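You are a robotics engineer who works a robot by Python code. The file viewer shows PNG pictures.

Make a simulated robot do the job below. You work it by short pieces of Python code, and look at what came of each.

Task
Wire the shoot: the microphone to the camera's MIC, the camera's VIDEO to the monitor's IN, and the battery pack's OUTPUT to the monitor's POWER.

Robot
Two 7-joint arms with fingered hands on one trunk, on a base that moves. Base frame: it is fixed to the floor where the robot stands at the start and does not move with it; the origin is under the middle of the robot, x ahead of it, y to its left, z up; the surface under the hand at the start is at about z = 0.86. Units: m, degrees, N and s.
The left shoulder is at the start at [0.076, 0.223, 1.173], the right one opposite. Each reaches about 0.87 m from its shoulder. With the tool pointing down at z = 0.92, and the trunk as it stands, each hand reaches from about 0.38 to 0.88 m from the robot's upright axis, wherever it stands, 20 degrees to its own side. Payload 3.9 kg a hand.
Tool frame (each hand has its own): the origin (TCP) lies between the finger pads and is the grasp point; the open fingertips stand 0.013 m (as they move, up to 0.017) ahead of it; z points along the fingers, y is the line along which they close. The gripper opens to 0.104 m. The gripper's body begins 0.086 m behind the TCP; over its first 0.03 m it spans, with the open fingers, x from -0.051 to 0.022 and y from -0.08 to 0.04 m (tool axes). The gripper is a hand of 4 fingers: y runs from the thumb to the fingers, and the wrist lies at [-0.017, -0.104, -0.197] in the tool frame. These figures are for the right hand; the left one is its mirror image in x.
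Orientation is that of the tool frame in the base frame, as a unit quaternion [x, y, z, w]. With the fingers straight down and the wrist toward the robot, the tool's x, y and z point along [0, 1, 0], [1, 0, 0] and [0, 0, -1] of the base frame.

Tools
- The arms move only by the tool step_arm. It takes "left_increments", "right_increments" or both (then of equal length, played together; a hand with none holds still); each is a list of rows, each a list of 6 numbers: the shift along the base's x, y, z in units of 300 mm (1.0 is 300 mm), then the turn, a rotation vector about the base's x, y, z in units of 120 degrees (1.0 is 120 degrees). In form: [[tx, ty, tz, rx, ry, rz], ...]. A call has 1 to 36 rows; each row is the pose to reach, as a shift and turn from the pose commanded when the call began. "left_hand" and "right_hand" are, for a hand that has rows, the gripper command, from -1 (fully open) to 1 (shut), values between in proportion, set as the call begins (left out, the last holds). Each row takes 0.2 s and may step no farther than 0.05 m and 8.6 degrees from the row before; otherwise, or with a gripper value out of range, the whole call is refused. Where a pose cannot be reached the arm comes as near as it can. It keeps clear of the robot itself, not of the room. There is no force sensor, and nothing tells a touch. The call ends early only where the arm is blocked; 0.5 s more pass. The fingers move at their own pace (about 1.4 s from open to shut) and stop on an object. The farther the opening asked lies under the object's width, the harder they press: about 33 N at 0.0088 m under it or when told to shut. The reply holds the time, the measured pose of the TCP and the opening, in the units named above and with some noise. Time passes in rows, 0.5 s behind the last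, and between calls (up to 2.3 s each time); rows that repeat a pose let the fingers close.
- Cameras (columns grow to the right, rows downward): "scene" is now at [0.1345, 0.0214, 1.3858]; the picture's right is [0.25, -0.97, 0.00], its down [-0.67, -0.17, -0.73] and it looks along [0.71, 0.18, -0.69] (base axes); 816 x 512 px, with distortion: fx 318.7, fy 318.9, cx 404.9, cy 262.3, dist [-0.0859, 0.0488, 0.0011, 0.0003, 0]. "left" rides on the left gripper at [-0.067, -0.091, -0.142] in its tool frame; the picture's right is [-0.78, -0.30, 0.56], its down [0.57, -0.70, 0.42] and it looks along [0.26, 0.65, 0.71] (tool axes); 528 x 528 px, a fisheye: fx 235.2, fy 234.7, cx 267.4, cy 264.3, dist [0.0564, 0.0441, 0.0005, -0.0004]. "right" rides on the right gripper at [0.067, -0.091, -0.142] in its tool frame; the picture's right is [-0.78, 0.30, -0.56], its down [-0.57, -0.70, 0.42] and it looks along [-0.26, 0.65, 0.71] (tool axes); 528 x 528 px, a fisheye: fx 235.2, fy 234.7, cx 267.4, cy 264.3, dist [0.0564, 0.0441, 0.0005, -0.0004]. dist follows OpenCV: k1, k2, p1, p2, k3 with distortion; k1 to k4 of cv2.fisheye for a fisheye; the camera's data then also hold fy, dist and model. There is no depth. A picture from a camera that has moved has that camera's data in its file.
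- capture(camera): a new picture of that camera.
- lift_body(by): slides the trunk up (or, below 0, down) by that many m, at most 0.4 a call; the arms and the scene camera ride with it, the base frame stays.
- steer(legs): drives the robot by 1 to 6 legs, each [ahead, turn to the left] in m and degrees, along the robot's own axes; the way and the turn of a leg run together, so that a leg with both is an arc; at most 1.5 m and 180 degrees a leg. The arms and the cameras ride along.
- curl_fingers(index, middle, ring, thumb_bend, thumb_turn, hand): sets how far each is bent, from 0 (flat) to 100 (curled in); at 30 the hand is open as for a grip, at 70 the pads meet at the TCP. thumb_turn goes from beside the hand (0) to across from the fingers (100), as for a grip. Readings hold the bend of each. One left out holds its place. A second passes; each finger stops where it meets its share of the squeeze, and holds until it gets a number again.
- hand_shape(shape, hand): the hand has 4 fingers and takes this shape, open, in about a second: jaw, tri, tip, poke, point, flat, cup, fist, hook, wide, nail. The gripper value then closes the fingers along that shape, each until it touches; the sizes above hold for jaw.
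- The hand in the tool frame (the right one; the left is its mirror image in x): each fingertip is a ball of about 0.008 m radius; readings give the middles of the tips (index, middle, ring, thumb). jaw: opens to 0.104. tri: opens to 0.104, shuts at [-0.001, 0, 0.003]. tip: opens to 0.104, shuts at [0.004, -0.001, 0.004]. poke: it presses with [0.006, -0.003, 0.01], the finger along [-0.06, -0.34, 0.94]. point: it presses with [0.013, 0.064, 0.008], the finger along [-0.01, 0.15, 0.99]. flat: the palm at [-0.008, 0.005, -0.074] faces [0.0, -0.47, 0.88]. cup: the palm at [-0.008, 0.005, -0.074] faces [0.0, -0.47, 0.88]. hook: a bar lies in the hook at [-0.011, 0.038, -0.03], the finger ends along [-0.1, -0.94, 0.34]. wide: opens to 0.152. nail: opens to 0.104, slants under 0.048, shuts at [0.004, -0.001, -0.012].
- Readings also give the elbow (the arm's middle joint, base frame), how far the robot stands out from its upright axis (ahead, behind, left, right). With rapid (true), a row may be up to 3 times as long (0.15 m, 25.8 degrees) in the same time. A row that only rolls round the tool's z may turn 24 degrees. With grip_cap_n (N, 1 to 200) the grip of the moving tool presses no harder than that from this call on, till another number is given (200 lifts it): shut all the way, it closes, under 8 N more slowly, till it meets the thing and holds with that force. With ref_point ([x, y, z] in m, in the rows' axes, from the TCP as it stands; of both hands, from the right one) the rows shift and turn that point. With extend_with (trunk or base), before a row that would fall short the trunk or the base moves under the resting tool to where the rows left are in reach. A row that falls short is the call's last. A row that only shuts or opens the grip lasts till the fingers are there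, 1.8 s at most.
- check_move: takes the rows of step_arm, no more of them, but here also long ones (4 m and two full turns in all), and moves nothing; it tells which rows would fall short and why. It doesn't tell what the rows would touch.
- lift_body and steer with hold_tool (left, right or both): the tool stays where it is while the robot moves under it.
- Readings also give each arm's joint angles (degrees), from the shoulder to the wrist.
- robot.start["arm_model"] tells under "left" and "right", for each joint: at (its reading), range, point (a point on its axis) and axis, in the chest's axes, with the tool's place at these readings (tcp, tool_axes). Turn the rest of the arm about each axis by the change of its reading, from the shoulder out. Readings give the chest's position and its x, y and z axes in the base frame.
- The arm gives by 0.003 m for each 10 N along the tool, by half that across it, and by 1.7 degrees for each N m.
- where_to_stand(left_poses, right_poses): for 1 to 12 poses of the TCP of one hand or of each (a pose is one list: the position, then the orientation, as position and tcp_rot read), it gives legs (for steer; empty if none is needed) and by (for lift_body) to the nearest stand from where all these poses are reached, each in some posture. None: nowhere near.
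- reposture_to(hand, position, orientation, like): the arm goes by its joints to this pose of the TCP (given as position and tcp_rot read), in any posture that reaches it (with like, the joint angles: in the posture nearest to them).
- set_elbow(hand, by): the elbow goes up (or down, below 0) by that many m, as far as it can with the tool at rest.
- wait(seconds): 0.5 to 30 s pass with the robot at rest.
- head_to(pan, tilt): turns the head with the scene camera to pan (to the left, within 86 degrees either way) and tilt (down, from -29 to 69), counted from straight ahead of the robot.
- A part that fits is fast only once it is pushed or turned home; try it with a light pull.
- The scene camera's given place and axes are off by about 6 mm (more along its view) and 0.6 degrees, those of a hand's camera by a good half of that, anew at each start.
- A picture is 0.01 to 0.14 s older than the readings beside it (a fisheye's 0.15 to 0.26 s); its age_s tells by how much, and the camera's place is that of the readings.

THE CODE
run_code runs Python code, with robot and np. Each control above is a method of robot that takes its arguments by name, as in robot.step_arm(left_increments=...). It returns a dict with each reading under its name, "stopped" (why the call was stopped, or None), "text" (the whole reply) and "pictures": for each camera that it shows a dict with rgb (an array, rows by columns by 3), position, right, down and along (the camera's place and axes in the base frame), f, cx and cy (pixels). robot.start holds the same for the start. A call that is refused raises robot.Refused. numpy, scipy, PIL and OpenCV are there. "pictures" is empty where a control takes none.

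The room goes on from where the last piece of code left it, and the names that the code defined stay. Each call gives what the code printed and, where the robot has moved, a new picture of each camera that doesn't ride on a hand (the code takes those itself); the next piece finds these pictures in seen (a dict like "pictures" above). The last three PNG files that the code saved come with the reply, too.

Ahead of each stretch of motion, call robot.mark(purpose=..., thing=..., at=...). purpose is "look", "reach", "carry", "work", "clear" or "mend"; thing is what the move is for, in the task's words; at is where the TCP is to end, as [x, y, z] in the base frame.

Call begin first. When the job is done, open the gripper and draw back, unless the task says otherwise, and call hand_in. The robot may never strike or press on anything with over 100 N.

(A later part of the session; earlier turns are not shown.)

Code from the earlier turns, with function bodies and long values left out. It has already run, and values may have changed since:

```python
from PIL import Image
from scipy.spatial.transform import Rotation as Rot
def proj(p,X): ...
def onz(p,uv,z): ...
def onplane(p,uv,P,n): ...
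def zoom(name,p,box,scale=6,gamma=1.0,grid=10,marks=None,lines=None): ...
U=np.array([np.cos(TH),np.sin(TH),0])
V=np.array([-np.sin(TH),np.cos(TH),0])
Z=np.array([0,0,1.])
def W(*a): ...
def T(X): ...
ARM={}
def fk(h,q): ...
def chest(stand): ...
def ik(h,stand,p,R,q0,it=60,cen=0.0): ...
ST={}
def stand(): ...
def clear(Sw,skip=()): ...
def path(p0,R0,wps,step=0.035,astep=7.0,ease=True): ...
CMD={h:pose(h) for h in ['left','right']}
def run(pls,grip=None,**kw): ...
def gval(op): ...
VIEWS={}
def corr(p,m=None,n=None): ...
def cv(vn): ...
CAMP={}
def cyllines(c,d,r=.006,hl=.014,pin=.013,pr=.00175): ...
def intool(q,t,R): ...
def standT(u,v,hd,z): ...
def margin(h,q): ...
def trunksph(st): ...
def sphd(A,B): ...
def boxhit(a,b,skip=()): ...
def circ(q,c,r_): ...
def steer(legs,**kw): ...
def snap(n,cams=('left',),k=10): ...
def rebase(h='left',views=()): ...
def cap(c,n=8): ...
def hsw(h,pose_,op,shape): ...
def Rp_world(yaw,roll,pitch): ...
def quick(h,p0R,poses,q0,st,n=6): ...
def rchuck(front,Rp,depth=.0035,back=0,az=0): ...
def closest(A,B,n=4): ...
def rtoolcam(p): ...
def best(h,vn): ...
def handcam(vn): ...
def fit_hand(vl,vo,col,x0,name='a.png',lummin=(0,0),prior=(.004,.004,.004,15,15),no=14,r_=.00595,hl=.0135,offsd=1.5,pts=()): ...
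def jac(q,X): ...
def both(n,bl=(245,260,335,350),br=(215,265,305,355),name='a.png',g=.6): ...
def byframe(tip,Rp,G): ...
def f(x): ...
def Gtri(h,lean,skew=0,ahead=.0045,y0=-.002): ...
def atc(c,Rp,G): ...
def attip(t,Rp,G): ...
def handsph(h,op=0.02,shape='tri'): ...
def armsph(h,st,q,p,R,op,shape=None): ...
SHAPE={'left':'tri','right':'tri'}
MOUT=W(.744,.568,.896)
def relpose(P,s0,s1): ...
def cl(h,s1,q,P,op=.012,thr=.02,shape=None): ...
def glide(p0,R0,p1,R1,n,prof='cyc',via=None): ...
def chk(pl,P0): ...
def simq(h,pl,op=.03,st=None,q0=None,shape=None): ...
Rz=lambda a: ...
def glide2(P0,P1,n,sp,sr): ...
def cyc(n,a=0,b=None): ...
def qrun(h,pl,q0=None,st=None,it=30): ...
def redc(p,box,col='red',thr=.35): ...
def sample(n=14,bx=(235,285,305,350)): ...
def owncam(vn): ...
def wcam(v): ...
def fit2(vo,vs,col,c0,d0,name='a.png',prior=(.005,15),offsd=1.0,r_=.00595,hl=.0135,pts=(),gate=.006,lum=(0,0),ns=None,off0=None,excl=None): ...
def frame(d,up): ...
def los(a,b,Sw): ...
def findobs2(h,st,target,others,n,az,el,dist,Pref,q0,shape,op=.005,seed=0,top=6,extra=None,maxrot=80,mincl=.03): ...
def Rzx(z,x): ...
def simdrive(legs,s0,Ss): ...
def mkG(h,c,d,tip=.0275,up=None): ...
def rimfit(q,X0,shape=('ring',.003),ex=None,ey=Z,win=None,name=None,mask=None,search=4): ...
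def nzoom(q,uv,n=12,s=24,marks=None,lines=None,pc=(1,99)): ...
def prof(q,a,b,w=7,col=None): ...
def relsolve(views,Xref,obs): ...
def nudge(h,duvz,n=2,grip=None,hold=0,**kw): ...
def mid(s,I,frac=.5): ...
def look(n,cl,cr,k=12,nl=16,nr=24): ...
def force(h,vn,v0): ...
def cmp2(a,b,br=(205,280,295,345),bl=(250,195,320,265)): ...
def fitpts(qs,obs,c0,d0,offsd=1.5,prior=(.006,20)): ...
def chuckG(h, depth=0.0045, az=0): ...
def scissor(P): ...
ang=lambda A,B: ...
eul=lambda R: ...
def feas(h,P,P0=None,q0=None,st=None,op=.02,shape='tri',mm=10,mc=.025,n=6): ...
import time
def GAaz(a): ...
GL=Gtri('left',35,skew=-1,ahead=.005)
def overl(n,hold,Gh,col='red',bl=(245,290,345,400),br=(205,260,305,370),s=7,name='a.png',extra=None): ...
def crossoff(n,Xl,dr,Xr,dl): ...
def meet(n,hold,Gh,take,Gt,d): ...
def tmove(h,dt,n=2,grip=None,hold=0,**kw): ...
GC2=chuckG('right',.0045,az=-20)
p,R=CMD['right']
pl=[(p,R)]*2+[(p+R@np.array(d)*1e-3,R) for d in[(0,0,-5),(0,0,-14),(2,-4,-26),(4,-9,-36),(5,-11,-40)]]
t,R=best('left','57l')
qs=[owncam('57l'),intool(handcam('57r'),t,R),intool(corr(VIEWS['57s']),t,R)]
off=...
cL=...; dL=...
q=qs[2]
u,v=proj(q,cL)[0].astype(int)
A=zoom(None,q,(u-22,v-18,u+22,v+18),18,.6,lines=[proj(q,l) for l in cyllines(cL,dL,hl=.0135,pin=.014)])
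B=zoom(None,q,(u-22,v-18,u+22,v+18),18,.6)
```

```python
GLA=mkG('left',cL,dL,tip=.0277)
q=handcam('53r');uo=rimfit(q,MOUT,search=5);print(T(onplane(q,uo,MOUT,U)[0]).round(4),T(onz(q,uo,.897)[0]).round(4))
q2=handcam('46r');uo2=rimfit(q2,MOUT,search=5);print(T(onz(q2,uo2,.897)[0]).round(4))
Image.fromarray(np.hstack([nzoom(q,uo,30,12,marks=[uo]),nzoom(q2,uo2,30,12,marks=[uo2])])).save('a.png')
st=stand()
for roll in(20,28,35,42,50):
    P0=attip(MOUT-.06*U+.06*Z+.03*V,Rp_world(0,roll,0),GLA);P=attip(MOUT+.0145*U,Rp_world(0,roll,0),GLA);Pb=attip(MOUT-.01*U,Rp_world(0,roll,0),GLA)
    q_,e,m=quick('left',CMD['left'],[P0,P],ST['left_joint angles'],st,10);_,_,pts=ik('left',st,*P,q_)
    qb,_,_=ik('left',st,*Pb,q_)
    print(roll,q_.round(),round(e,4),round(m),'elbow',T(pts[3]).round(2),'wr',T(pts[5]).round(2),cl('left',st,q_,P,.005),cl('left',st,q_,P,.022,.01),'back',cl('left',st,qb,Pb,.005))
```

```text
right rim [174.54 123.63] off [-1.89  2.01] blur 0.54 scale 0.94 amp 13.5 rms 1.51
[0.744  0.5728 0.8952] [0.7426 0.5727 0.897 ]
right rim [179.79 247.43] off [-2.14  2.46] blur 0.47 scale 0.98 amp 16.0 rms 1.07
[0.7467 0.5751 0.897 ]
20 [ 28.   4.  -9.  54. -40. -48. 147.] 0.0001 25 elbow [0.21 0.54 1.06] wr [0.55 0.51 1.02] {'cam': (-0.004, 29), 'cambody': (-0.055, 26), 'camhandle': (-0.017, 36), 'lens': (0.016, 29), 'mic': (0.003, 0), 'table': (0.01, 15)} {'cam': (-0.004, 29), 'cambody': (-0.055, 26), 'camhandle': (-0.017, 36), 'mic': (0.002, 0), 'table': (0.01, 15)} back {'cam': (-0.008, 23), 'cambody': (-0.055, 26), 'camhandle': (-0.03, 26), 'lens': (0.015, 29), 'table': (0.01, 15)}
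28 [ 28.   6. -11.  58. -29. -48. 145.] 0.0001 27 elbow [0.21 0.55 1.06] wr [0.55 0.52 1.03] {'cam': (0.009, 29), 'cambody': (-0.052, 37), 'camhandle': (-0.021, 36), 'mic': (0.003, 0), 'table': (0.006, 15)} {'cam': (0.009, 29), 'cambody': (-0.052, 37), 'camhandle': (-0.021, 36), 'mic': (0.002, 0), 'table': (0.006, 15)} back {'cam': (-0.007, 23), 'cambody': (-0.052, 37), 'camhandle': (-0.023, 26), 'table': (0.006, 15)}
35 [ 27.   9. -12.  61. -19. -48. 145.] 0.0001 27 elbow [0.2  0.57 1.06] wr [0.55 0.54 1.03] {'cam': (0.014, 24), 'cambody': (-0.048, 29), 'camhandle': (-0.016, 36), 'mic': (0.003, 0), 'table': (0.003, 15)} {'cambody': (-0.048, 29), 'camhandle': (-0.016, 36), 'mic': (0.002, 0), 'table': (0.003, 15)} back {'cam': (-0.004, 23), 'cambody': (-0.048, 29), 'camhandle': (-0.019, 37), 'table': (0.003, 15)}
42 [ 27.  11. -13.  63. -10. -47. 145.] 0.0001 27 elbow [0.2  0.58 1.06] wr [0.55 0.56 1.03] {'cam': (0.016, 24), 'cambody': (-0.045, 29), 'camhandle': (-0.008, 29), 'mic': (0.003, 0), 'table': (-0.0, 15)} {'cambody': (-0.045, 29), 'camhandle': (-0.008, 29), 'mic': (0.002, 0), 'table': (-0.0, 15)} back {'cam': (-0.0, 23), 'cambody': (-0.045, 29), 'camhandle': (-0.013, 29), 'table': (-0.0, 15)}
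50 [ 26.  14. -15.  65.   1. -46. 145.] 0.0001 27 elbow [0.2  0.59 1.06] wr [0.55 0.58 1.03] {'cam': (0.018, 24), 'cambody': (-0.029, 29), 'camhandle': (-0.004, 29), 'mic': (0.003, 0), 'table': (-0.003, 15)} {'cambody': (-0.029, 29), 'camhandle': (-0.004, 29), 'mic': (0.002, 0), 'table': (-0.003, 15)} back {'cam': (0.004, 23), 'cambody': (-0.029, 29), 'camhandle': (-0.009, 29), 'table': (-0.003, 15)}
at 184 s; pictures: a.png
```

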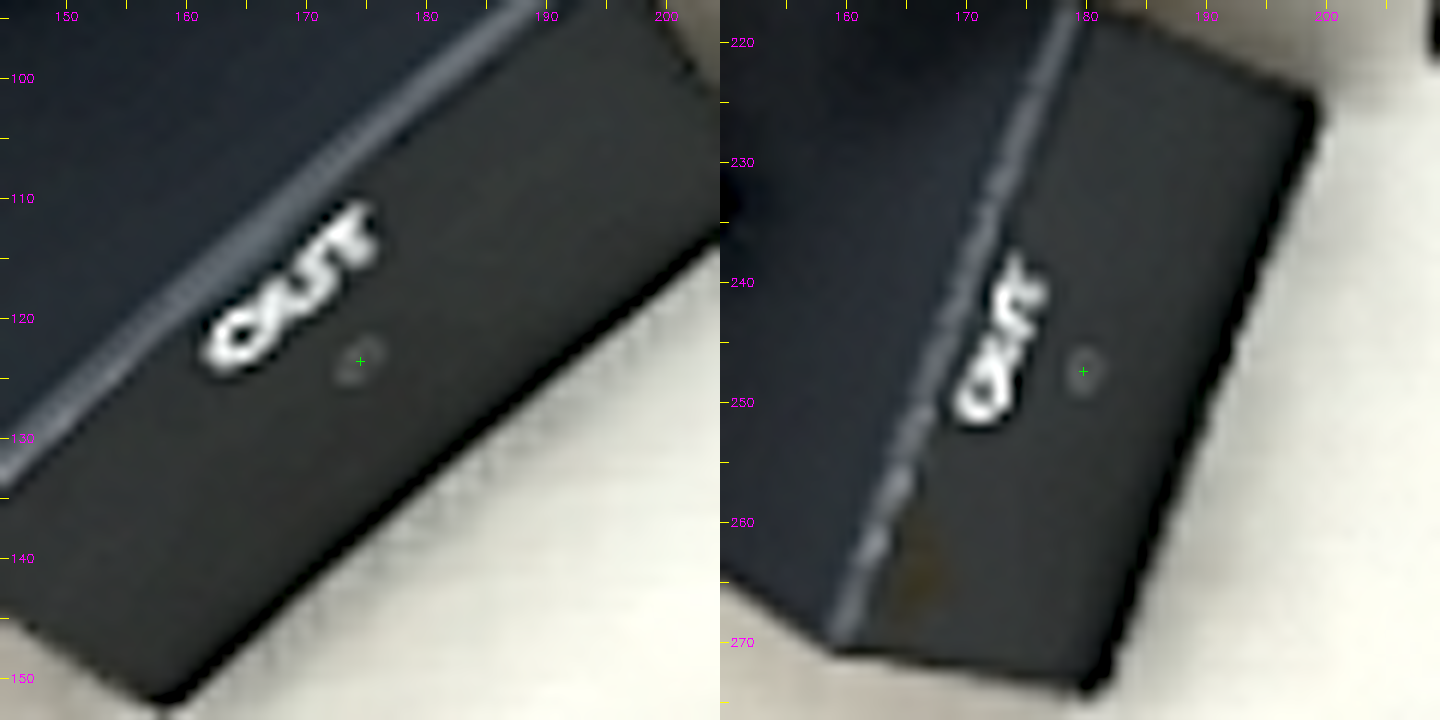

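```python
def armframes(h,S_):
    c=np.array(S_['chest position']);Rc=np.array(S_['chest axes']).T;t,Rr,pts,axs=fk(h,S_[h+'_joint angles']);return pts@Rc.T+c,axs@Rc.T
def cyl(a,b,r,n=20):
    d=(b-a)/np.linalg.norm(b-a);e=np.cross(d,[.3,.2,.9]);e/=np.linalg.norm(e);f=np.cross(d,e);t=np.linspace(0,2*np.pi,n);C=r*(np.cos(t)[:,None]*e+np.sin(t)[:,None]*f)
    return [a+C,b+C,np.array([a,b])]
def wristlines(h,S_):
    pw,aw=armframes(h,S_);wr=pw[5];a6=aw[5];a7=aw[6];print(h,'j7 point rel',((pw[6]-wr)@np.stack([a6,a7,np.cross(a6,a7)],1)).round(3),'elbow rel',((pw[3]-wr)@np.stack([a6,aw[4],np.cross(a6,aw[4])],1)).round(3))
    return cyl(wr-.045*a6,wr+.02*a6,.036)+cyl(wr+.02*a6,wr+.075*a6,.036)+cyl(wr+.048*a6,wr+.048*a6+(pw[3]-wr)*.55,.03)+[np.array([wr,wr+.08*a7])]
ims=[]
for vn,h,bx in(('37s','right',(250,280,520,440)),('57s','left',(20,190,290,350))):
    q=corr(VIEWS[vn]);ims.append(zoom(None,q,bx,3,.8,lines=[proj(q,l) for l in wristlines(h,VIEWS[vn]['ST'])]))
q=handcam('37l');A=zoom(None,q,(290,270,528,470),4,.7,lines=[proj(q,l) for l in wristlines('right',VIEWS['37l']['ST'])])
Image.fromarray(np.hstack(ims)).save('a.png');Image.fromarray(A).save('b.png')
```

```text
right j7 point rel [-0.     0.055  0.   ] elbow rel [-0.044 -0.341 -0.024]
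left j7 point rel [ 0.    -0.055 -0.   ] elbow rel [ 0.065  0.341 -0.03 ]
right j7 point rel [-0.     0.055  0.   ] elbow rel [-0.044 -0.341 -0.024]
at 184 s; pictures: a.png, b.png
```

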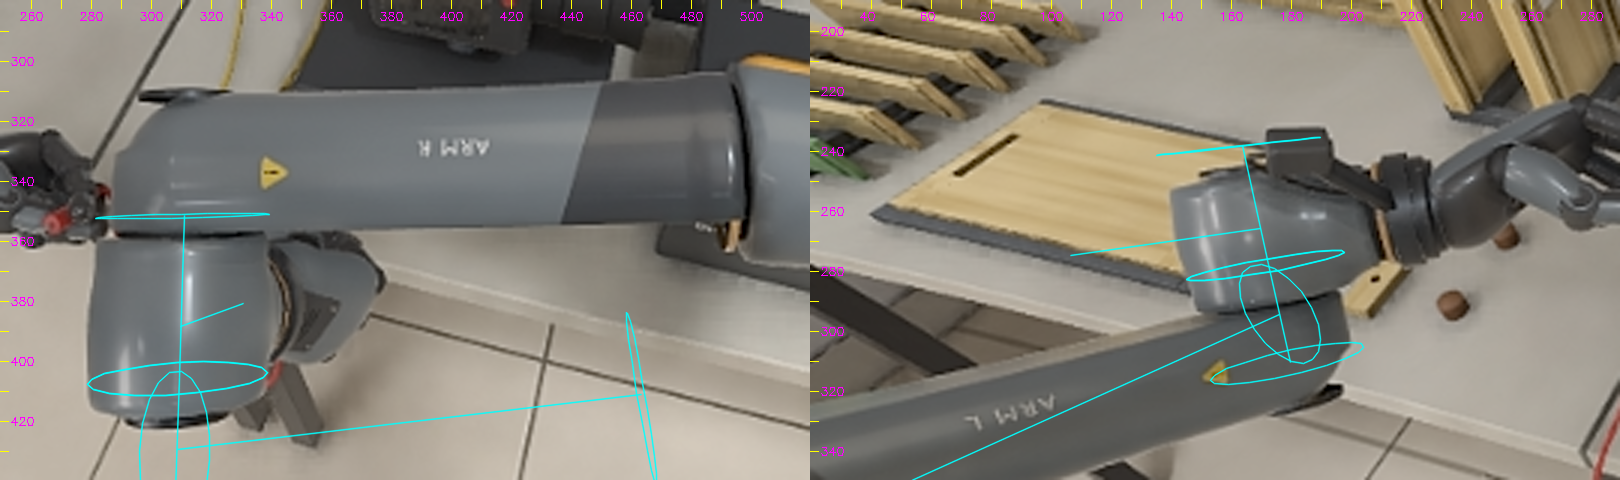

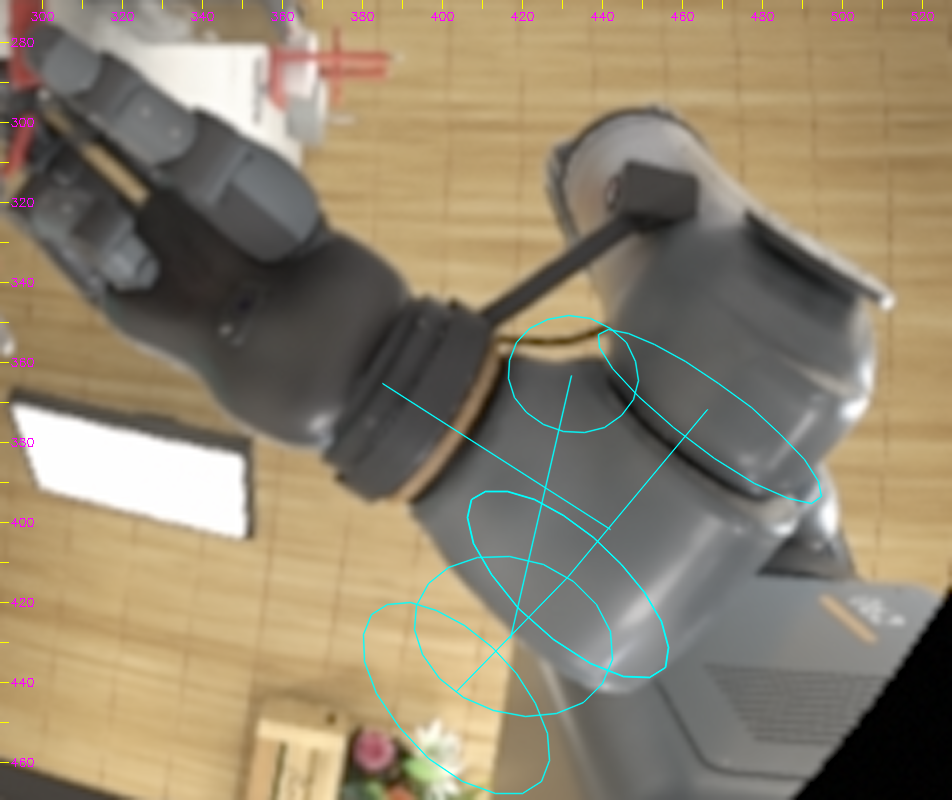

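```python
_hs=handsph
def handsph(h,op=0.02,shape='tri'):
    S_=_hs(h,op,shape).copy();S_[24,3]=.034;S_[25,3]=.036;S_[26,3]=.038;return S_
def armsph(h,st,q,p,R,op,shape=None):
    c,Rc=chest(st);t,Rr,pts,axs=fk(h,q);pw=pts@Rc.T+c;aw=axs@Rc.T
    S_=handsph(h,op,shape or SHAPE[h]);out=[np.c_[S_[:,:3]@R.T+p,S_[:,3]]]
    wr=pw[5];b=aw[5]*(1 if h=='left' else -1);f=pw[3]-wr;f0=f-b*(f@b)
    ex=[np.r_[wr+0.07*b,.042],np.r_[wr-0.012*b,.041]]
    for s in np.linspace(0.1,1,7): ex.append(np.r_[wr+f0*s+b*(.068*(1-s)+s*(f@b)),.036 if s<.6 else .055])
    for s in np.linspace(0.4,1,4): ex.append(np.r_[pw[1]+(pw[3]-pw[1])*s,.06])
    out.append(np.array(ex));return np.vstack(out)
MOUT=W(.744,.573,.897)
def family(h,st,P,n=60,seed=0):
    rs_=np.random.RandomState(seed);m=ARM[h];sol=[]
    for i in range(n):
        q0=m['rng'][:,0]+rs_.rand(7)*(m['rng'][:,1]-m['rng'][:,0]);q0[:4]=np.array([30,40,-40,70])+rs_.randn(4)*[30,30,40,20]
        q,e,pts=ik(h,st,*P,q0,100)
        if e<1e-3 and margin(h,q)>4: sol.append(q)
    return sol
for roll in(36,42,48):
    P=attip(MOUT+.0145*U,Rp_world(0,roll,0),GLA);Pb=attip(MOUT-.012*U,Rp_world(0,roll,0),GLA);res=[]
    for q_ in family('left',st,P):
        qb,_,pts=ik('left',st,*Pb,q_);c=clear(armsph('left',st,qb,*Pb,.005),('table','mic'));c2=clear(armsph('left',st,q_,*P,.005),('table','mic'));k=min(c,key=lambda k:c[k][0]);k2=min(c2,key=lambda k:c2[k][0])
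        res.append((round(min(c[k][0],c2[k2][0]),3),k,c[k][1],k2,c2[k2][1],q_.round(),T(pts[3]).round(2)))
    res.sort(key=lambda a:-a[0]);print('roll',roll,'table',cl('left',st,q_,P,.005).get('table'))
    for a in res[:8]: print('  ',*a)
```

```text
roll 36 table (0.003, 15)
   -0.001 cambody 29 cambody 29 [  56.   46.  -90.   70.   17.  -44. -160.] [0.26 0.71 1.19]
   -0.002 cambody 30 cambody 30 [  65.   47. -106.   71.   20.  -41. -149.] [0.28 0.71 1.23]
   -0.002 cambody 30 cambody 30 [  63.   47. -103.   71.   20.  -42. -151.] [0.28 0.71 1.22]
   -0.002 cambody 30 cambody 30 [  64.   47. -105.   71.   20.  -41. -150.] [0.28 0.71 1.23]
   -0.002 cambody 30 cambody 30 [  74.   43. -105.   58. -137.   36.   10.] [0.32 0.67 1.28]
   -0.002 cambody 30 cambody 30 [  63.   47. -103.   71.   20.  -41. -151.] [0.28 0.71 1.22]
   -0.004 cambody 30 cambody 30 [  70.   46. -114.   71.   22.  -39. -143.] [0.29 0.7  1.25]
   -0.004 cambody 30 cambody 30 [  68.   45.  -94.   59. -142.   39.    4.] [0.31 0.68 1.26]
roll 42 table (0.001, 15)
   0.003 cam 23 cambody 30 [  47.   44.  -56.   61. -150.   41.  -17.] [0.25 0.72 1.19]
   0.003 cam 23 cambody 30 [  67.   48. -110.   71.   21.  -34. -142.] [0.28 0.71 1.24]
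   0.003 cam 23 cambody 30 [  64.   48. -105.   71.   20.  -36. -146.] [0.28 0.71 1.23]
   0.003 cam 23 cam 29 [  62.   48. -101.   71.   20.  -36. -149.] [0.27 0.72 1.22]
   0.003 cam 23 cambody 30 [  56.   47.  -71.   60. -145.   38.   -9.] [0.27 0.71 1.22]
   0.003 cam 23 cambody 29 [  51.   47.  -83.   70.   17.  -40. -162.] [0.25 0.72 1.18]
   0.003 cam 23 cambody 30 [  65.   47.  -88.   59. -139.   34.    1.] [0.3  0.7  1.26]
   0.003 cam 23 cambody 30 [  55.   47.  -71.   60. -145.   38.   -9.] [0.27 0.71 1.22]
roll 48 table (-0.002, 15)
   0.007 cam 23 cambody 30 [  42.   43.  -46.   59. -146.   38.  -25.] [0.24 0.72 1.17]
   0.007 cam 23 cam 29 [  64.   50. -105.   71.   20.  -30. -142.] [0.27 0.72 1.23]
   0.007 cam 23 cam 29 [  63.   50. -104.   71.   20.  -30. -142.] [0.27 0.72 1.23]
   0.007 cam 23 cam 29 [  61.   50. -100.   71.   20.  -31. -146.] [0.27 0.72 1.22]
   0.007 cam 23 cambody 30 [  50.   47.  -63.   59. -140.   35.  -15.] [0.26 0.72 1.2 ]
   0.007 cam 23 cam 29 [  50.   48.  -81.   70.   19.  -36. -161.] [0.24 0.73 1.18]
   0.007 cam 23 cam 24 [  62.   48.  -84.   58. -134.   30.   -4.] [0.29 0.71 1.25]
   0.007 cam 23 cambody 30 [  51.   47.  -64.   59. -140.   34.  -15.] [0.26 0.72 1.21]
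at 184 s; pictures: none, as the robot has not moved
```

```python
for le,sk in((30,0),(36,-3),(42,-3),(42,-9),(47,-5)):
    g_=Gtri('left',le,skew=sk,ahead=.004);o=[]
    for roll in(42,50,58):
        P=attip(MOUT+.0145*U,Rp_world(0,roll,0),g_);Pb=attip(MOUT-.015*U,Rp_world(0,roll,0),g_);row=[roll,cl('left',st,q_,P,.005,.05).get('table')[0]]
        for q0 in([40,55,-60,80,55,-45,150],[50,47,-63,59,-140,35,-15],[56,46,-90,70,17,-44,-160]):
            q1,e,_=ik('left',st,*P,q0);qb,_,pts=ik('left',st,*Pb,q1);c=clear(armsph('left',st,qb,*Pb,.005),('table','mic'));k=min(c,key=lambda k:c[k][0]);row.append((k,round(float(c[k][0]),3),round(margin('left',q1)),round(e,3)))
        print(le,sk,*row)
```

```text
30 0 42 0.016 ('cambody', 0.012, 27, np.float64(0.0)) ('cam', 0.05, 36, np.float64(0.0)) ('cambody', 0.041, 1, np.float64(0.03))
30 0 50 0.013 ('cambody', 0.033, 33, np.float64(0.0)) ('cam', 0.054, 31, np.float64(0.0)) ('cabinet', 0.051, 1, np.float64(0.036))
30 0 58 0.009 ('cambody', 0.053, 44, np.float64(0.0)) ('cam', 0.058, 25, np.float64(0.0)) ('cam', 0.058, 1, np.float64(0.0))
36 -3 42 0.013 ('cambody', -0.002, 20, np.float64(0.0)) ('cam', 0.038, 39, np.float64(0.0)) ('cam', 0.038, 1, np.float64(0.0))
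36 -3 50 0.008 ('cambody', 0.019, 23, np.float64(0.0)) ('cam', 0.042, 41, np.float64(0.0)) ('cam', 0.042, 1, np.float64(0.006))
36 -3 58 0.005 ('cambody', 0.039, 29, np.float64(0.0)) ('cam', 0.047, 36, np.float64(0.0)) ('cam', 0.047, 1, np.float64(0.0))
42 -3 42 0.009 ('cambody', -0.012, 16, np.float64(0.0)) ('cam', 0.026, 34, np.float64(0.0)) ('cam', 0.026, 7, np.float64(0.0))
42 -3 50 0.005 ('cambody', 0.007, 18, np.float64(0.0)) ('cam', 0.031, 41, np.float64(0.0)) ('cam', 0.031, 7, np.float64(0.0))
42 -3 58 0.002 ('cambody', 0.026, 20, np.float64(0.0)) ('cam', 0.036, 43, np.float64(0.0)) ('cam', 0.036, 6, np.float64(0.0))
42 -9 42 0.008 ('cambody', -0.011, 17, np.float64(0.0)) ('cam', 0.025, 32, np.float64(0.0)) ('cam', 0.025, 8, np.float64(0.0))
42 -9 50 0.004 ('cambody', 0.006, 18, np.float64(0.0)) ('cam', 0.03, 39, np.float64(0.0)) ('cam', 0.03, 9, np.float64(0.0))
42 -9 58 0.0 ('cambody', 0.024, 20, np.float64(0.0)) ('cam', 0.035, 46, np.float64(0.0)) ('cam', 0.035, 9, np.float64(0.0))
47 -5 42 0.005 ('cambody', -0.022, 14, np.float64(0.0)) ('cam', 0.016, 29, np.float64(0.0)) ('cam', 0.016, 10, np.float64(0.0))
47 -5 50 0.002 ('cambody', -0.005, 15, np.float64(0.0)) ('cam', 0.021, 36, np.float64(0.0)) ('cam', 0.021, 10, np.float64(0.0))
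47 -5 58 -0.001 ('cambody', 0.012, 16, np.float64(0.0)) ('cam', 0.026, 45, np.float64(0.0)) ('cam', 0.026, 10, np.float64(0.0))
at 184 s; pictures: none, as the robot has not moved
```

```python
def drawhand(q,h,vn,bx,s,idx,op=.005):
    t,R=best(h,vn);S_=handsph(h,op,'tri');return zoom(None,q,bx,s,.5,lines=[circ(q,t+R@S_[i,:3],S_[i,3]) for i in idx])
A=drawhand(handcam('57r'),'left','57l',(110,290,270,490),4,[12,15,16,17,18,19,21,23,24]);B=drawhand(corr(VIEWS['57s']),'left','57l',(200,200,330,300),8,[12,15,16,17,18,19,21,23,24])
Image.fromarray(A).save('a.png');Image.fromarray(B).save('b.png')
Image.fromarray(drawhand(handcam('45l'),'right','45r',(255,205,415,365),6,[12,15,16,17,18,19,21,23,24])).save('c.png')
```

```text
at 184 s; pictures: a.png, b.png, c.png
```

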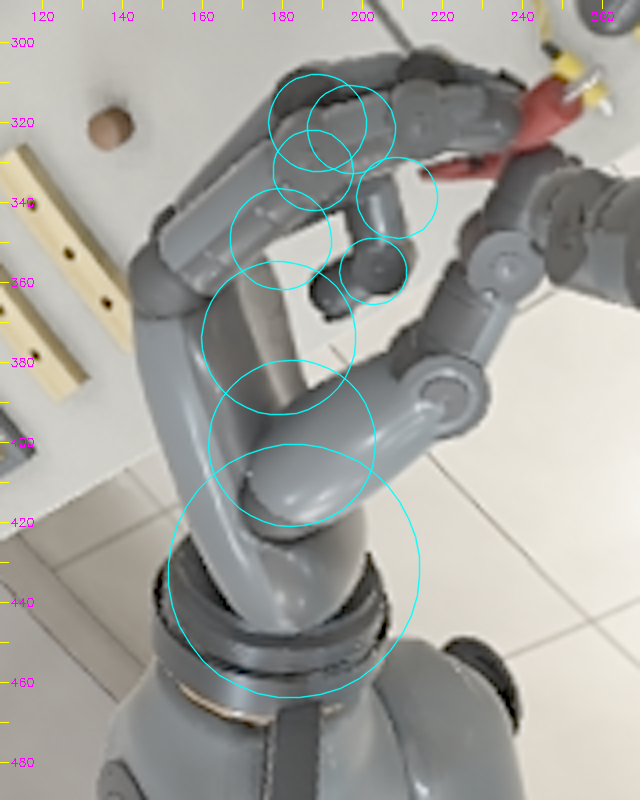

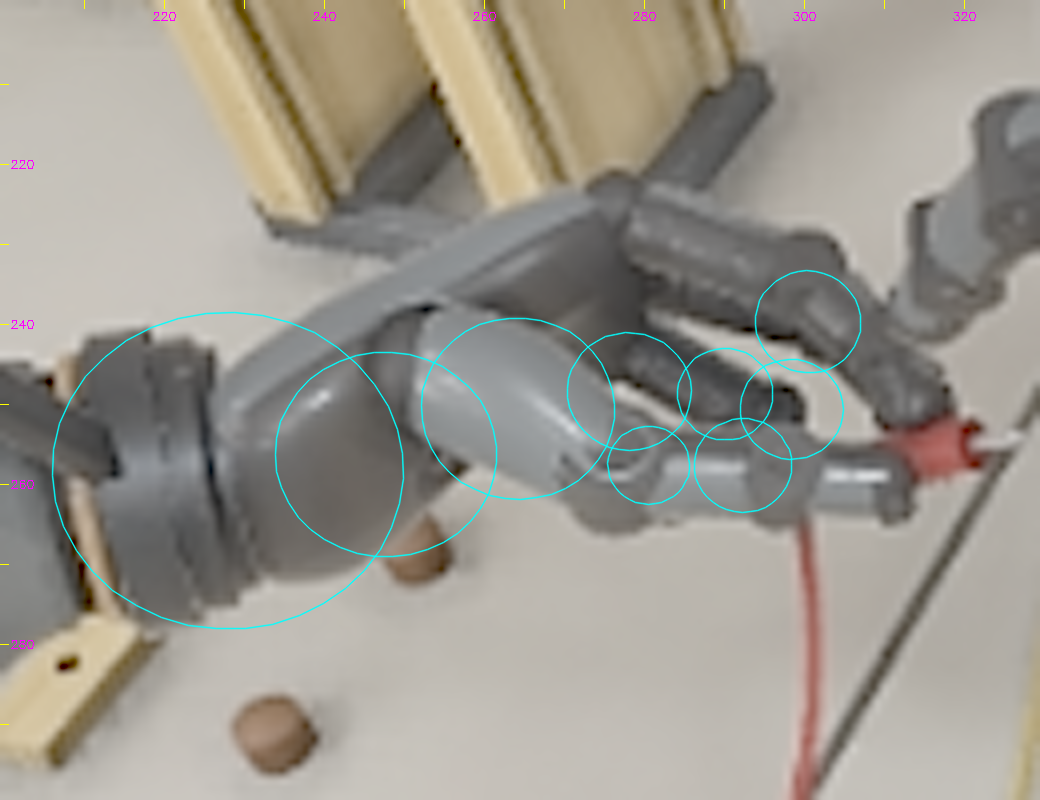

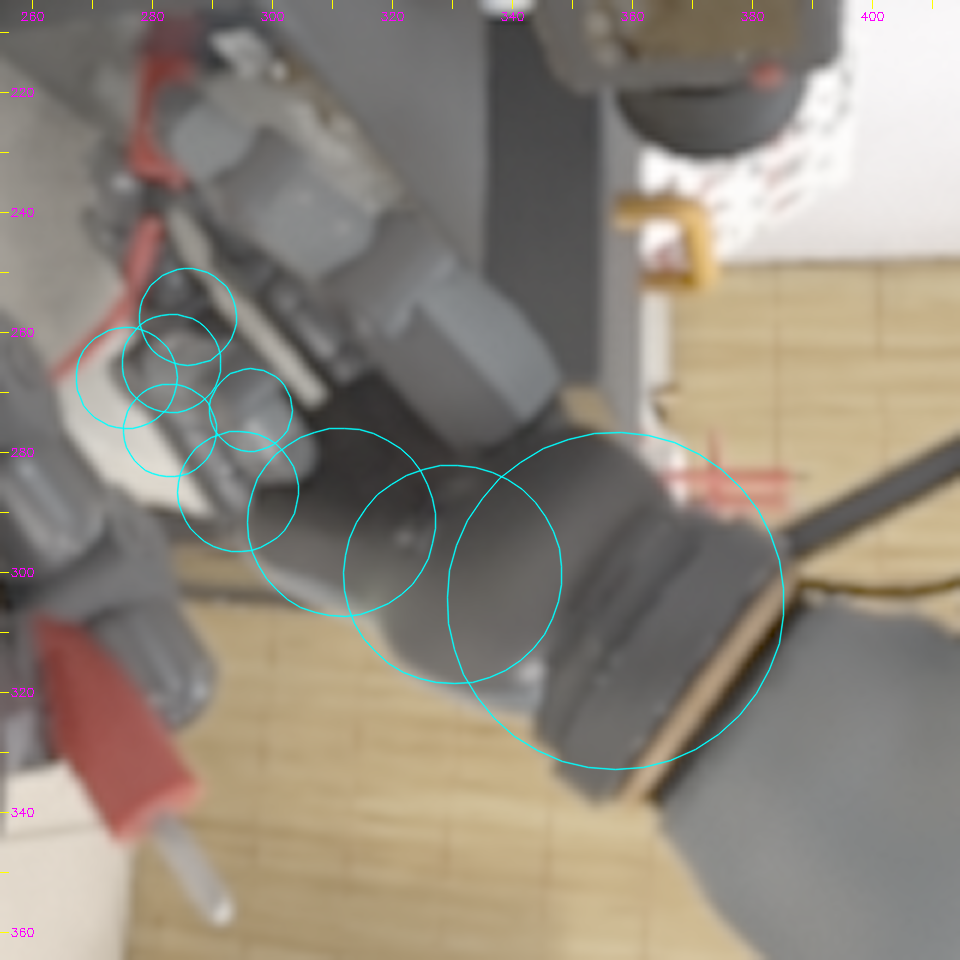

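```python
_hs2=handsph
def handsph(h,op=0.02,shape='tri'):
    S_=_hs2(h,op,shape).copy();sg=1 if h=='left' else -1
    if shape!='jaw': S_[15]=(sg*.033,.025,-.040,.010);S_[16]=(sg*.032,.0,-.044,.010);S_[17]=(sg*.030,-.004,-.063,.009);S_[18]=(sg*.034,.025,-.058,.010)
    S_[19]=(sg*.034,.024,-.078,.013);S_[14]=(sg*.011,.028,-.076,.014);S_[4]=(-sg*.012,.028,-.076,.014);S_[23,3]=.026
    return S_
S2=standT(.07,.322,-.7,1.299)
Pin=attip(MOUT,Rp_world(0,47,-1),GLA);qLi,e,pts=ik('left',S2,*Pin,[50,47,-63,59,-140,35,-15]);print(qLi.round(),e,T(pts[3]).round(2))
for du in(.0145,0,-.006,-.015):
    P=attip(MOUT+du*U,Rp_world(0,47,-1),GLA);print(du,cl('left',S2,ik('left',S2,*P,qLi)[0],P,.005,.03),cl('left',S2,qLi,P,.02,.012))
SwL=armsph('left',S2,qLi,*Pin,.005)
Pref=relpose(CMD['right'],stand(),S2)
t0=time.time()
obs=findobs2('right',S2,MOUT,SwL,30000,(-75,-30),(20,60),(.22,.42),Pref,ST['right_joint angles'],'tri',op=.026,top=10,maxrot=100,mincl=.02);print(time.time()-t0)
```

```text
[  50.   65.  -76.   93. -153.   44.   13.] 6.947065488825045e-07 [0.33 0.77 1.24]
0.0145 {'cam': (0.021, 23), 'cambody': (0.022, 30), 'mic': (0.003, 0), 'table': (0.007, 15)} {'mic': (0.002, 0), 'table': (0.007, 15)}
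0 {'cam': (0.011, 23), 'cambody': (0.023, 30), 'mic': (0.018, 0), 'table': (0.007, 15)} {'cam': (0.011, 23), 'table': (0.007, 15)}
-0.006 {'cam': (0.007, 23), 'cambody': (0.023, 30), 'mic': (0.024, 0), 'table': (0.007, 15)} {'cam': (0.007, 23), 'table': (0.007, 15)}
-0.015 {'cam': (0.004, 23), 'cambody': (0.023, 30), 'table': (0.007, 15)} {'cam': (0.004, 23), 'table': (0.007, 15)}
107
tcp [0.606 0.453 0.984] z [-0.14  0.77 -0.63] x [0.92 0.33 0.2 ] q [  70.   27.  -73.   74. -100.   65.  -54.] D 0.315 az -60 el 55 [122. 240.]
tcp [0.687 0.53  0.989] z [ 0.73  0.56 -0.39] x [ 0.67 -0.71  0.23] q [  77.    6.  -76.   57. -128.   59.   27.] D 0.295 az -52 el 56 [242. 304.]
tcp [0.665 0.514 0.991] z [ 0.65  0.48 -0.59] x [ 0.54 -0.84 -0.08] q [  76.    7.  -70.   52. -109.   67.   26.] D 0.304 az -62 el 54 [208. 331.]
tcp [0.657 0.486 0.99 ] z [ 0.42  0.48 -0.77] x [ 0.76 -0.65  0.  ] q [  81.    4.  -72.   42. -100.   81.    3.] D 0.303 az -71 el 60 [180. 367.]
tcp [0.622 0.451 1.002] z [ 0.03  0.76 -0.64] x [0.93 0.21 0.3 ] q [  74.   29.  -75.   79. -107.   64.  -40.] D 0.338 az -59 el 56 [143. 275.]
tcp [0.599 0.417 1.001] z [-0.25  0.52 -0.82] x [0.83 0.56 0.1 ] q [  79.   27.  -77.   73. -100.   78.  -63.] D 0.324 az -53 el 59 [ 82. 229.]
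tcp [0.64  0.434 0.991] z [ 0.27  0.54 -0.79] x [ 0.96 -0.25  0.16] q [  80.   18.  -77.   65. -105.   80.  -14.] D 0.322 az -67 el 57 [133. 375.]
tcp [0.613 0.477 1.028] z [ 0.04  0.81 -0.58] x [0.94 0.17 0.3 ] q [  74.   28.  -72.   80. -106.   63.  -36.] D 0.353 az -55 el 59 [167. 254.]
tcp [0.676 0.503 1.047] z [ 0.77  0.64 -0.07] x [ 0.6  -0.75 -0.28] q [  61.   24.  -62.   81. -128.   41.   37.] D 0.342 az -63 el 42 [236. 241.]
tcp [0.626 0.44  1.015] z [ 0.09  0.61 -0.78] x [0.83 0.38 0.4 ] q [  82.   28.  -80.   82. -115.   69.  -39.] D 0.350 az -46 el 59 [138. 291.]
4.2880213260650635
at 184 s; pictures: none, as the robot has not moved
```

```python
obs=findobs2('right',S2,MOUT,SwL,220000,(-70,-40),(25,50),(.28,.42),Pref,ST['right_joint angles'],'tri',op=.026,top=14,maxrot=110,mincl=.035,seed=3)
```

```text
91
tcp [0.712 0.522 1.168] z [0.8  0.43 0.42] x [ 0.6  -0.6  -0.53] q [  41.    8.  -36.   82. -144.   23.   29.] D 0.341 az -63 el 45 [267.  74.]
tcp [0.651 0.494 1.171] z [0.74 0.48 0.47] x [ 0.66 -0.41 -0.63] q [  35.   20.  -45.   92. -114.   12.   13.] D 0.361 az -60 el 38 [204.  73.]
tcp [0.675 0.53  1.182] z [0.69 0.58 0.43] x [ 0.72 -0.46 -0.52] q [  47.   18.  -47.   84. -114.   17.   12.] D 0.353 az -63 el 46 [231.  64.]
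tcp [0.681 0.506 1.147] z [0.8  0.53 0.29] x [ 0.59 -0.63 -0.5 ] q [  47.   21.  -46.   91. -142.   30.   43.] D 0.367 az -61 el 43 [244. 128.]
tcp [0.66  0.524 1.175] z [0.69 0.65 0.33] x [ 0.7  -0.46 -0.55] q [  49.   23.  -49.   87. -109.   23.   16.] D 0.368 az -63 el 46 [206.  91.]
tcp [0.643 0.494 1.134] z [ 0.77  0.63 -0.07] x [ 0.3  -0.47 -0.83] q [ 51.  28. -50.  89. -98.  36.  38.] D 0.380 az -61 el 40 [132. 197.]
tcp [0.701 0.507 1.132] z [0.95 0.33 0.  ] x [ 0.26 -0.75 -0.61] q [  68.   23.  -60.   86. -143.   43.   82.] D 0.370 az -57 el 46 [230. 162.]
tcp [0.594 0.501 1.161] z [0.5  0.83 0.25] x [ 0.77 -0.29 -0.57] q [ 43.  29. -48.  95. -85.  35.  -9.] D 0.388 az -62 el 43 [140. 119.]
tcp [0.611 0.476 1.164] z [0.57 0.69 0.45] x [ 0.81 -0.36 -0.47] q [ 34.  28. -48.  97. -86.  19. -21.] D 0.394 az -62 el 38 [200. 100.]
tcp [0.603 0.451 1.176] z [0.61 0.63 0.49] x [ 0.74 -0.21 -0.64] q [ 24.  24. -41.  99. -71.  25. -32.] D 0.396 az -63 el 34 [156.  83.]
tcp [0.645 0.511 1.145] z [0.57 0.72 0.39] x [ 0.78 -0.63  0.02] q [  43.   22.  -47.   97. -152.   31.   19.] D 0.393 az -57 el 45 [300. 153.]
tcp [0.707 0.51  1.138] z [ 0.89  0.45 -0.04] x [ 0.33 -0.72 -0.61] q [  63.   22.  -53.   81. -129.   42.   59.] D 0.375 az -63 el 48 [222. 164.]
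tcp [0.582 0.505 1.169] z [0.43 0.86 0.29] x [ 0.83 -0.25 -0.49] q [ 42.  29. -48.  96. -84.  35. -16.] D 0.392 az -61 el 44 [147. 102.]
tcp [0.634 0.482 1.167] z [0.46 0.69 0.56] x [ 0.86 -0.49 -0.1 ] q [  45.   33.  -57.   94. -105.    4.  -14.] D 0.398 az -63 el 41 [297. 110.]
at 184 s; pictures: none, as the robot has not moved
```

```python
def fkw(h,st,q): c,Rc=chest(st);t,R,_,_=fk(h,q);return Rc@t+c,Rc@R
def jpath(h,st,q0,q1,P0,P1,step=.035,astep=7,N=14):
    wps=[fkw(h,st,np.array(q0)+(np.array(q1)-q0)*s) for s in np.linspace(0,1,N+1)]
    d0=P0[0]-wps[0][0];r0=Rot.from_matrix(P0[1]@wps[0][1].T).as_rotvec()
    wps=[(p+d0*(1-i/N),Rot.from_rotvec(r0*(1-i/N)).as_matrix()@R) for i,(p,R) in enumerate(wps)]
    return path(*P0,wps[1:-1]+[P1],step,astep)
st=stand()
PRo=(W(.655,.485,1.165),Rzx((.75,.55,.3),(.64,-.55,-.55)))
C=PRo[0]+PRo[1]@CAMP['right'];tt=PRo[1].T@(MOUT-PRo[0]);tc=owncam('57r')
print('cam',T(C).round(3),np.linalg.norm(C-MOUT).round(3),proj(tc,tt),'los own',los(tc['position']+.1*(tt-tc['position']),tt,handsph('right',.026,'tri')[:-2]).round(3),'los left',los(C,MOUT,SwL).round(3),los(C,MOUT-.016*U,SwL).round(3),boxhit(C,MOUT-.005*U))
Papp=attip(MOUT+W(-.04,.03,.06),Rp_world(0,47,-1),GLA)
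PL=relpose(Papp,S2,st);PR=relpose(PRo,S2,st)
q1,e,_=ik('left',st,*PL,qLi);print(q1.round(),e)
plL=jpath('left',st,ST['left_joint angles'],q1,CMD['left'],PL)
plR=path(*CMD['right'],[(CMD['right'][0]+W(.01,-.05,.025),CMD['right'][1]),PR]);plR+= [plR[-1]]*max(0,len(plL)-len(plR));plL+=[plL[-1]]*(len(plR)-len(plL))
SL,qL=simq('left',plL,.005);SR,qR=simq('right',plR,.026)
print(np.round([sphd(a,b) for a,b in zip(SL,SR)],3));print(np.round([T(p) for p,R in plL[::3]],2).tolist())
simdrive([[.1,0]],st,[SL[-1],SR[-1]])
print('final gap',sphd(SwL,armsph('right',S2,qR,*PRo,.026)))
```

```text
cam [0.601 0.312 1.155] 0.394 [[221.96359385 122.86487125]] los own 0.054 los left 0.017 0.003 False
[  51.   80.  -74.  108. -148.   45.   12.] 1.6030072450735377e-05
left 43 rows err 0.0001 margin 16 q [  39.   79.  -60.  107. -148.   47.    5.] elbow [0.17 0.81 1.26] {'cam': (-0.008, 28, 11)}
right 43 rows err 0.0000 margin 33 q [  43.   26.  -45.   97. -131.   28.   36.] elbow [0.26 0.02 1.12] {'camhandle': (0.021, 17, 4)}
[0.047 0.074 0.081 0.082 0.08  0.078 0.079 0.083 0.084 0.089 0.093 0.096
 0.099 0.1   0.104 0.104 0.109 0.115 0.121 0.124 0.125 0.127 0.129 0.128
 0.126 0.124 0.122 0.119 0.117 0.116 0.114 0.112 0.111 0.11  0.109 0.108
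 0.107 0.106 0.106 0.102 0.099 0.097 0.096]
[[0.42, 0.6, 1.08], [0.41, 0.57, 1.06], [0.4, 0.55, 1.03], [0.39, 0.54, 1.0], [0.38, 0.54, 0.98], [0.38, 0.54, 0.95], [0.39, 0.55, 0.93], [0.41, 0.55, 0.92], [0.42, 0.57, 0.91], [0.44, 0.58, 0.91], [0.47, 0.59, 0.91], [0.5, 0.59, 0.92], [0.52, 0.6, 0.93], [0.55, 0.61, 0.95], [0.57, 0.61, 0.96]]
-> [0.068 0.321] -0.4
{'cam': (0.042, 0, 5), 'cambody': (0.052, 1, 4), 'camhandle': (0.021, 1, 4), 'lens': (0.075, 1, 4), 'screen': (0.055, 1, 1), 'mic': (0.065, 0, 0), 'table': (0.067, 0, 15)}
final gap 0.06015171356134287
at 184 s; pictures: none, as the robot has not moved
```

```python
q0=np.array(ST['left_joint angles']);N=16;wps=[]
for i in range(1,N):
    s=i/N;q_=q0+(q1-q0)*s;w=np.clip((s-.15)/.7,0,1);w=w*w*(3-2*w)
    q_[4]=q0[4]+(q1[4]-q0[4])*w;q_[6]=q_[4]+(q0[6]-q0[4])*(1-s)+(q1[6]-q1[4])*s;q_[5]=q_[5]-20*np.sin(np.pi*s)**.8
    p_,R_=fkw('left',st,q_);pos=CMD['left'][0]+(PL[0]-CMD['left'][0])*s+4*s*(1-s)*W(0,.025,.02);wps.append((pos,R_))
plL=path(*CMD['left'],wps+[PL],.03,7.5)
plR=path(*CMD['right'],[(CMD['right'][0]+W(.005,-.04,.04),CMD['right'][1]),(PR[0]+[0,0,.012],PR[1])]);plR+= [plR[-1]]*max(0,len(plL)-len(plR))
SL,qL=simq('left',plL,.005);SR,qR=simq('right',plR,.026)
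print(np.round([sphd(a,b) for a,b in zip(SL,SR)],3))
q_=q0
for p,R in plL[::2]: q_,e,pts=ik('left',st,p,R,q_);print(q_.round(),T(p).round(2),T(R@GLA['Rp'][:,0]).round(2))
```

```text
left 44 rows err 0.0000 margin 15 q [  17.   69.  -33.  107. -149.   52.  -11.] elbow [0.13 0.8  1.2 ] {}
right 44 rows err 0.0000 margin 33 q [  45.   27.  -44.   98. -131.   29.   38.] elbow [0.27 0.02 1.13] {}
[0.057 0.105 0.12  0.127 0.133 0.137 0.14  0.139 0.134 0.128 0.122 0.117
 0.112 0.109 0.107 0.103 0.1   0.097 0.096 0.092 0.091 0.091 0.092 0.096
 0.101 0.107 0.113 0.119 0.122 0.126 0.131 0.136 0.141 0.146 0.148 0.148
 0.148 0.148 0.148 0.148 0.149 0.132 0.113 0.105]
[-30.  85.  -7. 111.   8.  33. 132.] [0.43 0.61 1.09] [ 0.18 -0.93  0.32]
[-20.  87. -15. 106.   4.  32. 131.] [0.46 0.63 1.07] [ 0.14 -0.97  0.19]
[-15.  88. -17. 103.  -4.  34. 126.] [0.47 0.63 1.07] [ 0.01 -1.    0.02]
[-11.  88. -19. 102. -10.  35. 119.] [0.47 0.63 1.06] [-0.09 -0.98 -0.17]
[ -8.  89. -20. 101. -16.  36. 111.] [0.48 0.63 1.06] [-0.17 -0.92 -0.36]
[ -6.  89. -20. 101. -23.  36. 104.] [0.48 0.63 1.06] [-0.22 -0.81 -0.54]
[ -4.  89. -20. 101. -29.  36.  95.] [0.48 0.63 1.06] [-0.23 -0.67 -0.7 ]
[ -3.  90. -19. 102. -35.  36.  87.] [0.49 0.63 1.05] [-0.2  -0.51 -0.83]
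[ -2.  90. -19. 103. -41.  36.  79.] [0.49 0.63 1.05] [-0.14 -0.34 -0.93]
[ -2.  90. -19. 104. -47.  35.  70.] [0.49 0.63 1.05] [-0.05 -0.17 -0.98]
[ -2.  90. -18. 105. -53.  35.  61.] [0.5  0.63 1.04] [ 0.07 -0.   -1.  ]
[ -2.  89. -18. 107. -59.  34.  52.] [0.5  0.63 1.04] [ 0.2   0.14 -0.97]
[ -2.  89. -18. 108. -64.  33.  42.] [0.5  0.63 1.04] [ 0.35  0.25 -0.9 ]
[ -2.  89. -18. 108. -70.  32.  33.] [0.51 0.63 1.03] [ 0.5   0.33 -0.8 ]
[ -1.  89. -19. 109. -76.  32.  23.] [0.51 0.63 1.03] [ 0.63  0.37 -0.68]
[ -1.  89. -20. 109. -82.  30.  13.] [0.51 0.63 1.03] [ 0.76  0.36 -0.54]
[  0.  88. -22. 109. -89.  29.   4.] [0.52 0.63 1.02] [ 0.86  0.32 -0.4 ]
[  2.  88. -24. 109. -96.  28.  -4.] [0.52 0.63 1.02] [ 0.94  0.24 -0.26]
[   4.   88.  -26.  108. -104.   27.  -11.] [0.53 0.63 1.01] [ 0.98  0.13 -0.14]
[   7.   87.  -28.  108. -113.   27.  -17.] [0.53 0.63 1.01] [ 1.    0.   -0.04]
[  10.   84.  -30.  108. -126.   30.  -21.] [0.54 0.62 1.  ] [ 0.99 -0.12  0.02]
[  15.   70.  -31.  107. -146.   49.  -14.] [0.56 0.61 0.96] [ 1.   -0.02 -0.01]
at 184 s; pictures: none, as the robot has not moved
```

```python
for roll in(52,58,64,70):
    P=attip(MOUT+.0145*U,Rp_world(0,roll,-1),GLA);Pb=attip(MOUT-.008*U,Rp_world(0,roll,-1),GLA);res=[]
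    for q_ in family('left',S2,P,70):
        if not 60<q_[4]+q_[6]<330: continue
        qb,_,pts=ik('left',S2,*Pb,q_);c=clear(armsph('left',S2,qb,*Pb,.005),('table','mic'));c2=clear(armsph('left',S2,q_,*P,.005),('table','mic'));k=min(c,key=lambda k:c[k][0]);k2=min(c2,key=lambda k:c2[k][0])
        res.append((round(min(c[k][0],c2[k2][0]),3),k,c[k][1],k2,c2[k2][1],q_.round(),T(pts[3]).round(2)))
    res.sort(key=lambda a:a[6][2]);print('roll',roll,'table',cl('left',S2,q_,P,.005).get('table'),cl('left',S2,q_,P,.02).get('table'))
    for a in res[::max(1,len(res)//7)]: print('  ',*a)
```

```text
roll 52 table (0.005, 15) (0.005, 15)
   -0.03 cambody 29 cambody 29 [  6.  10.  -8.  92.  -2. -55. 137.] [0.18 0.59 1.01]
   -0.032 cambody 29 cambody 29 [  6.   4.  -4.  91.  -4. -55. 132.] [0.18 0.56 1.01]
   -0.033 cambody 29 cambody 29 [  7.   1.  -1.  91.  -5. -55. 128.] [0.18 0.54 1.01]
   -0.033 cambody 29 cambody 29 [  8.  -4.   3.  91.  -7. -55. 123.] [0.19 0.52 1.01]
   -0.032 cambody 29 cambody 29 [  6.   5.  -4.  92.  -4. -55. 132.] [0.18 0.56 1.01]
   -0.028 cambody 29 cambody 29 [  6.  17. -14.  92.   0. -54. 144.] [0.18 0.62 1.02]
   -0.033 cambody 29 cambody 29 [  9.  -8.   8.  91.  -9. -55. 118.] [0.19 0.5  1.02]
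   -0.035 cambody 29 cambody 32 [ 11. -15.  14.  90. -11. -55. 111.] [0.2  0.47 1.02]
   -0.014 cambody 29 cambody 29 [ 10.  36. -31.  94.   6. -51. 165.] [0.2  0.7  1.06]
roll 58 table (0.003, 15) (0.003, 12)
   -0.019 cambody 29 cambody 29 [  7.   1.   1.  92.   2. -56. 126.] [0.19 0.54 1.01]
   -0.019 cambody 29 cambody 29 [  6.   4.  -2.  92.   3. -55. 130.] [0.18 0.56 1.01]
   -0.019 cambody 29 cambody 29 [  8.  -4.   5.  92.  -0. -56. 122.] [0.19 0.52 1.01]
   -0.019 cambody 29 cambody 29 [  6.   5.  -2.  92.   3. -55. 131.] [0.18 0.57 1.01]
   -0.017 cambody 29 cambody 29 [  6.  14.  -9.  93.   6. -53. 140.] [0.18 0.61 1.02]
   -0.016 cambody 29 cambody 29 [  6.  16. -12.  93.   7. -53. 143.] [0.18 0.62 1.02]
   -0.019 cambody 29 cambody 32 [ 10. -10.  11.  91.  -3. -56. 115.] [0.2  0.5  1.02]
   -0.024 cambody 32 cambody 32 [ 13. -15.  18.  91.  -5. -57. 109.] [0.21 0.47 1.02]
   -0.003 cambody 29 cambody 29 [  9.  37. -30.  94.  12. -47. 166.] [0.2  0.71 1.06]
roll 64 table (0.001, 12) (-0.001, 12)
   -0.004 cambody 29 cambody 29 [  8.  -3.   7.  92.   7. -57. 121.] [0.19 0.53 1.01]
   -0.005 cambody 29 cambody 29 [  6.   8.  -2.  93.  11. -55. 132.] [0.18 0.58 1.01]
   -0.004 cambody 29 cambody 29 [  8.  -3.   7.  92.   7. -57. 121.] [0.19 0.53 1.01]
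   -0.005 cambody 29 cambody 29 [  6.   6.  -1.  93.  10. -55. 130.] [0.18 0.57 1.01]
   -0.003 cambody 29 cambody 29 [  5.  17. -10.  93.  14. -52. 142.] [0.18 0.62 1.02]
   -0.004 cambody 29 cambody 29 [  5.  15.  -9.  93.  14. -52. 140.] [0.18 0.62 1.02]
   -0.008 cambody 32 cambody 32 [ 12. -12.  17.  91.   3. -59. 111.] [0.2  0.49 1.02]
   -0.012 cambody 32 cambody 32 [ 14. -16.  22.  91.   1. -59. 107.] [0.21 0.47 1.03]
   0.008 cambody 29 cambody 29 [  9.  38. -29.  94.  18. -44. 166.] [0.19 0.71 1.07]
roll 70 table (-0.002, 12) (-0.004, 12)
   0.01 cambody 32 cambody 32 [  9.  -5.  12.  92.  13. -59. 118.] [0.2  0.52 1.01]
   0.012 cambody 29 cambody 29 [  8.  -2.   9.  92.  14. -58. 120.] [0.19 0.53 1.01]
   0.01 cambody 29 cambody 29 [  6.   6.   2.  93.  17. -55. 129.] [0.18 0.57 1.01]
   0.01 cambody 29 cambody 29 [  5.  14.  -5.  93.  20. -52. 137.] [0.18 0.61 1.02]
   0.003 cambody 32 cambody 32 [ 14. -14.  22.  91.   8. -61. 108.] [0.21 0.48 1.02]
   0.011 cambody 29 cambody 29 [  5.  21. -12.  93.  22. -49. 145.] [0.18 0.64 1.03]
   -0.0 cambody 32 cambody 33 [ 16. -16.  25.  91.   7. -61. 106.] [0.22 0.47 1.03]
   0.019 cam 23 cambody 29 [  9.  40. -29.  94.  25. -40. 166.] [0.19 0.72 1.07]
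at 184 s; pictures: none, as the robot has not moved
```

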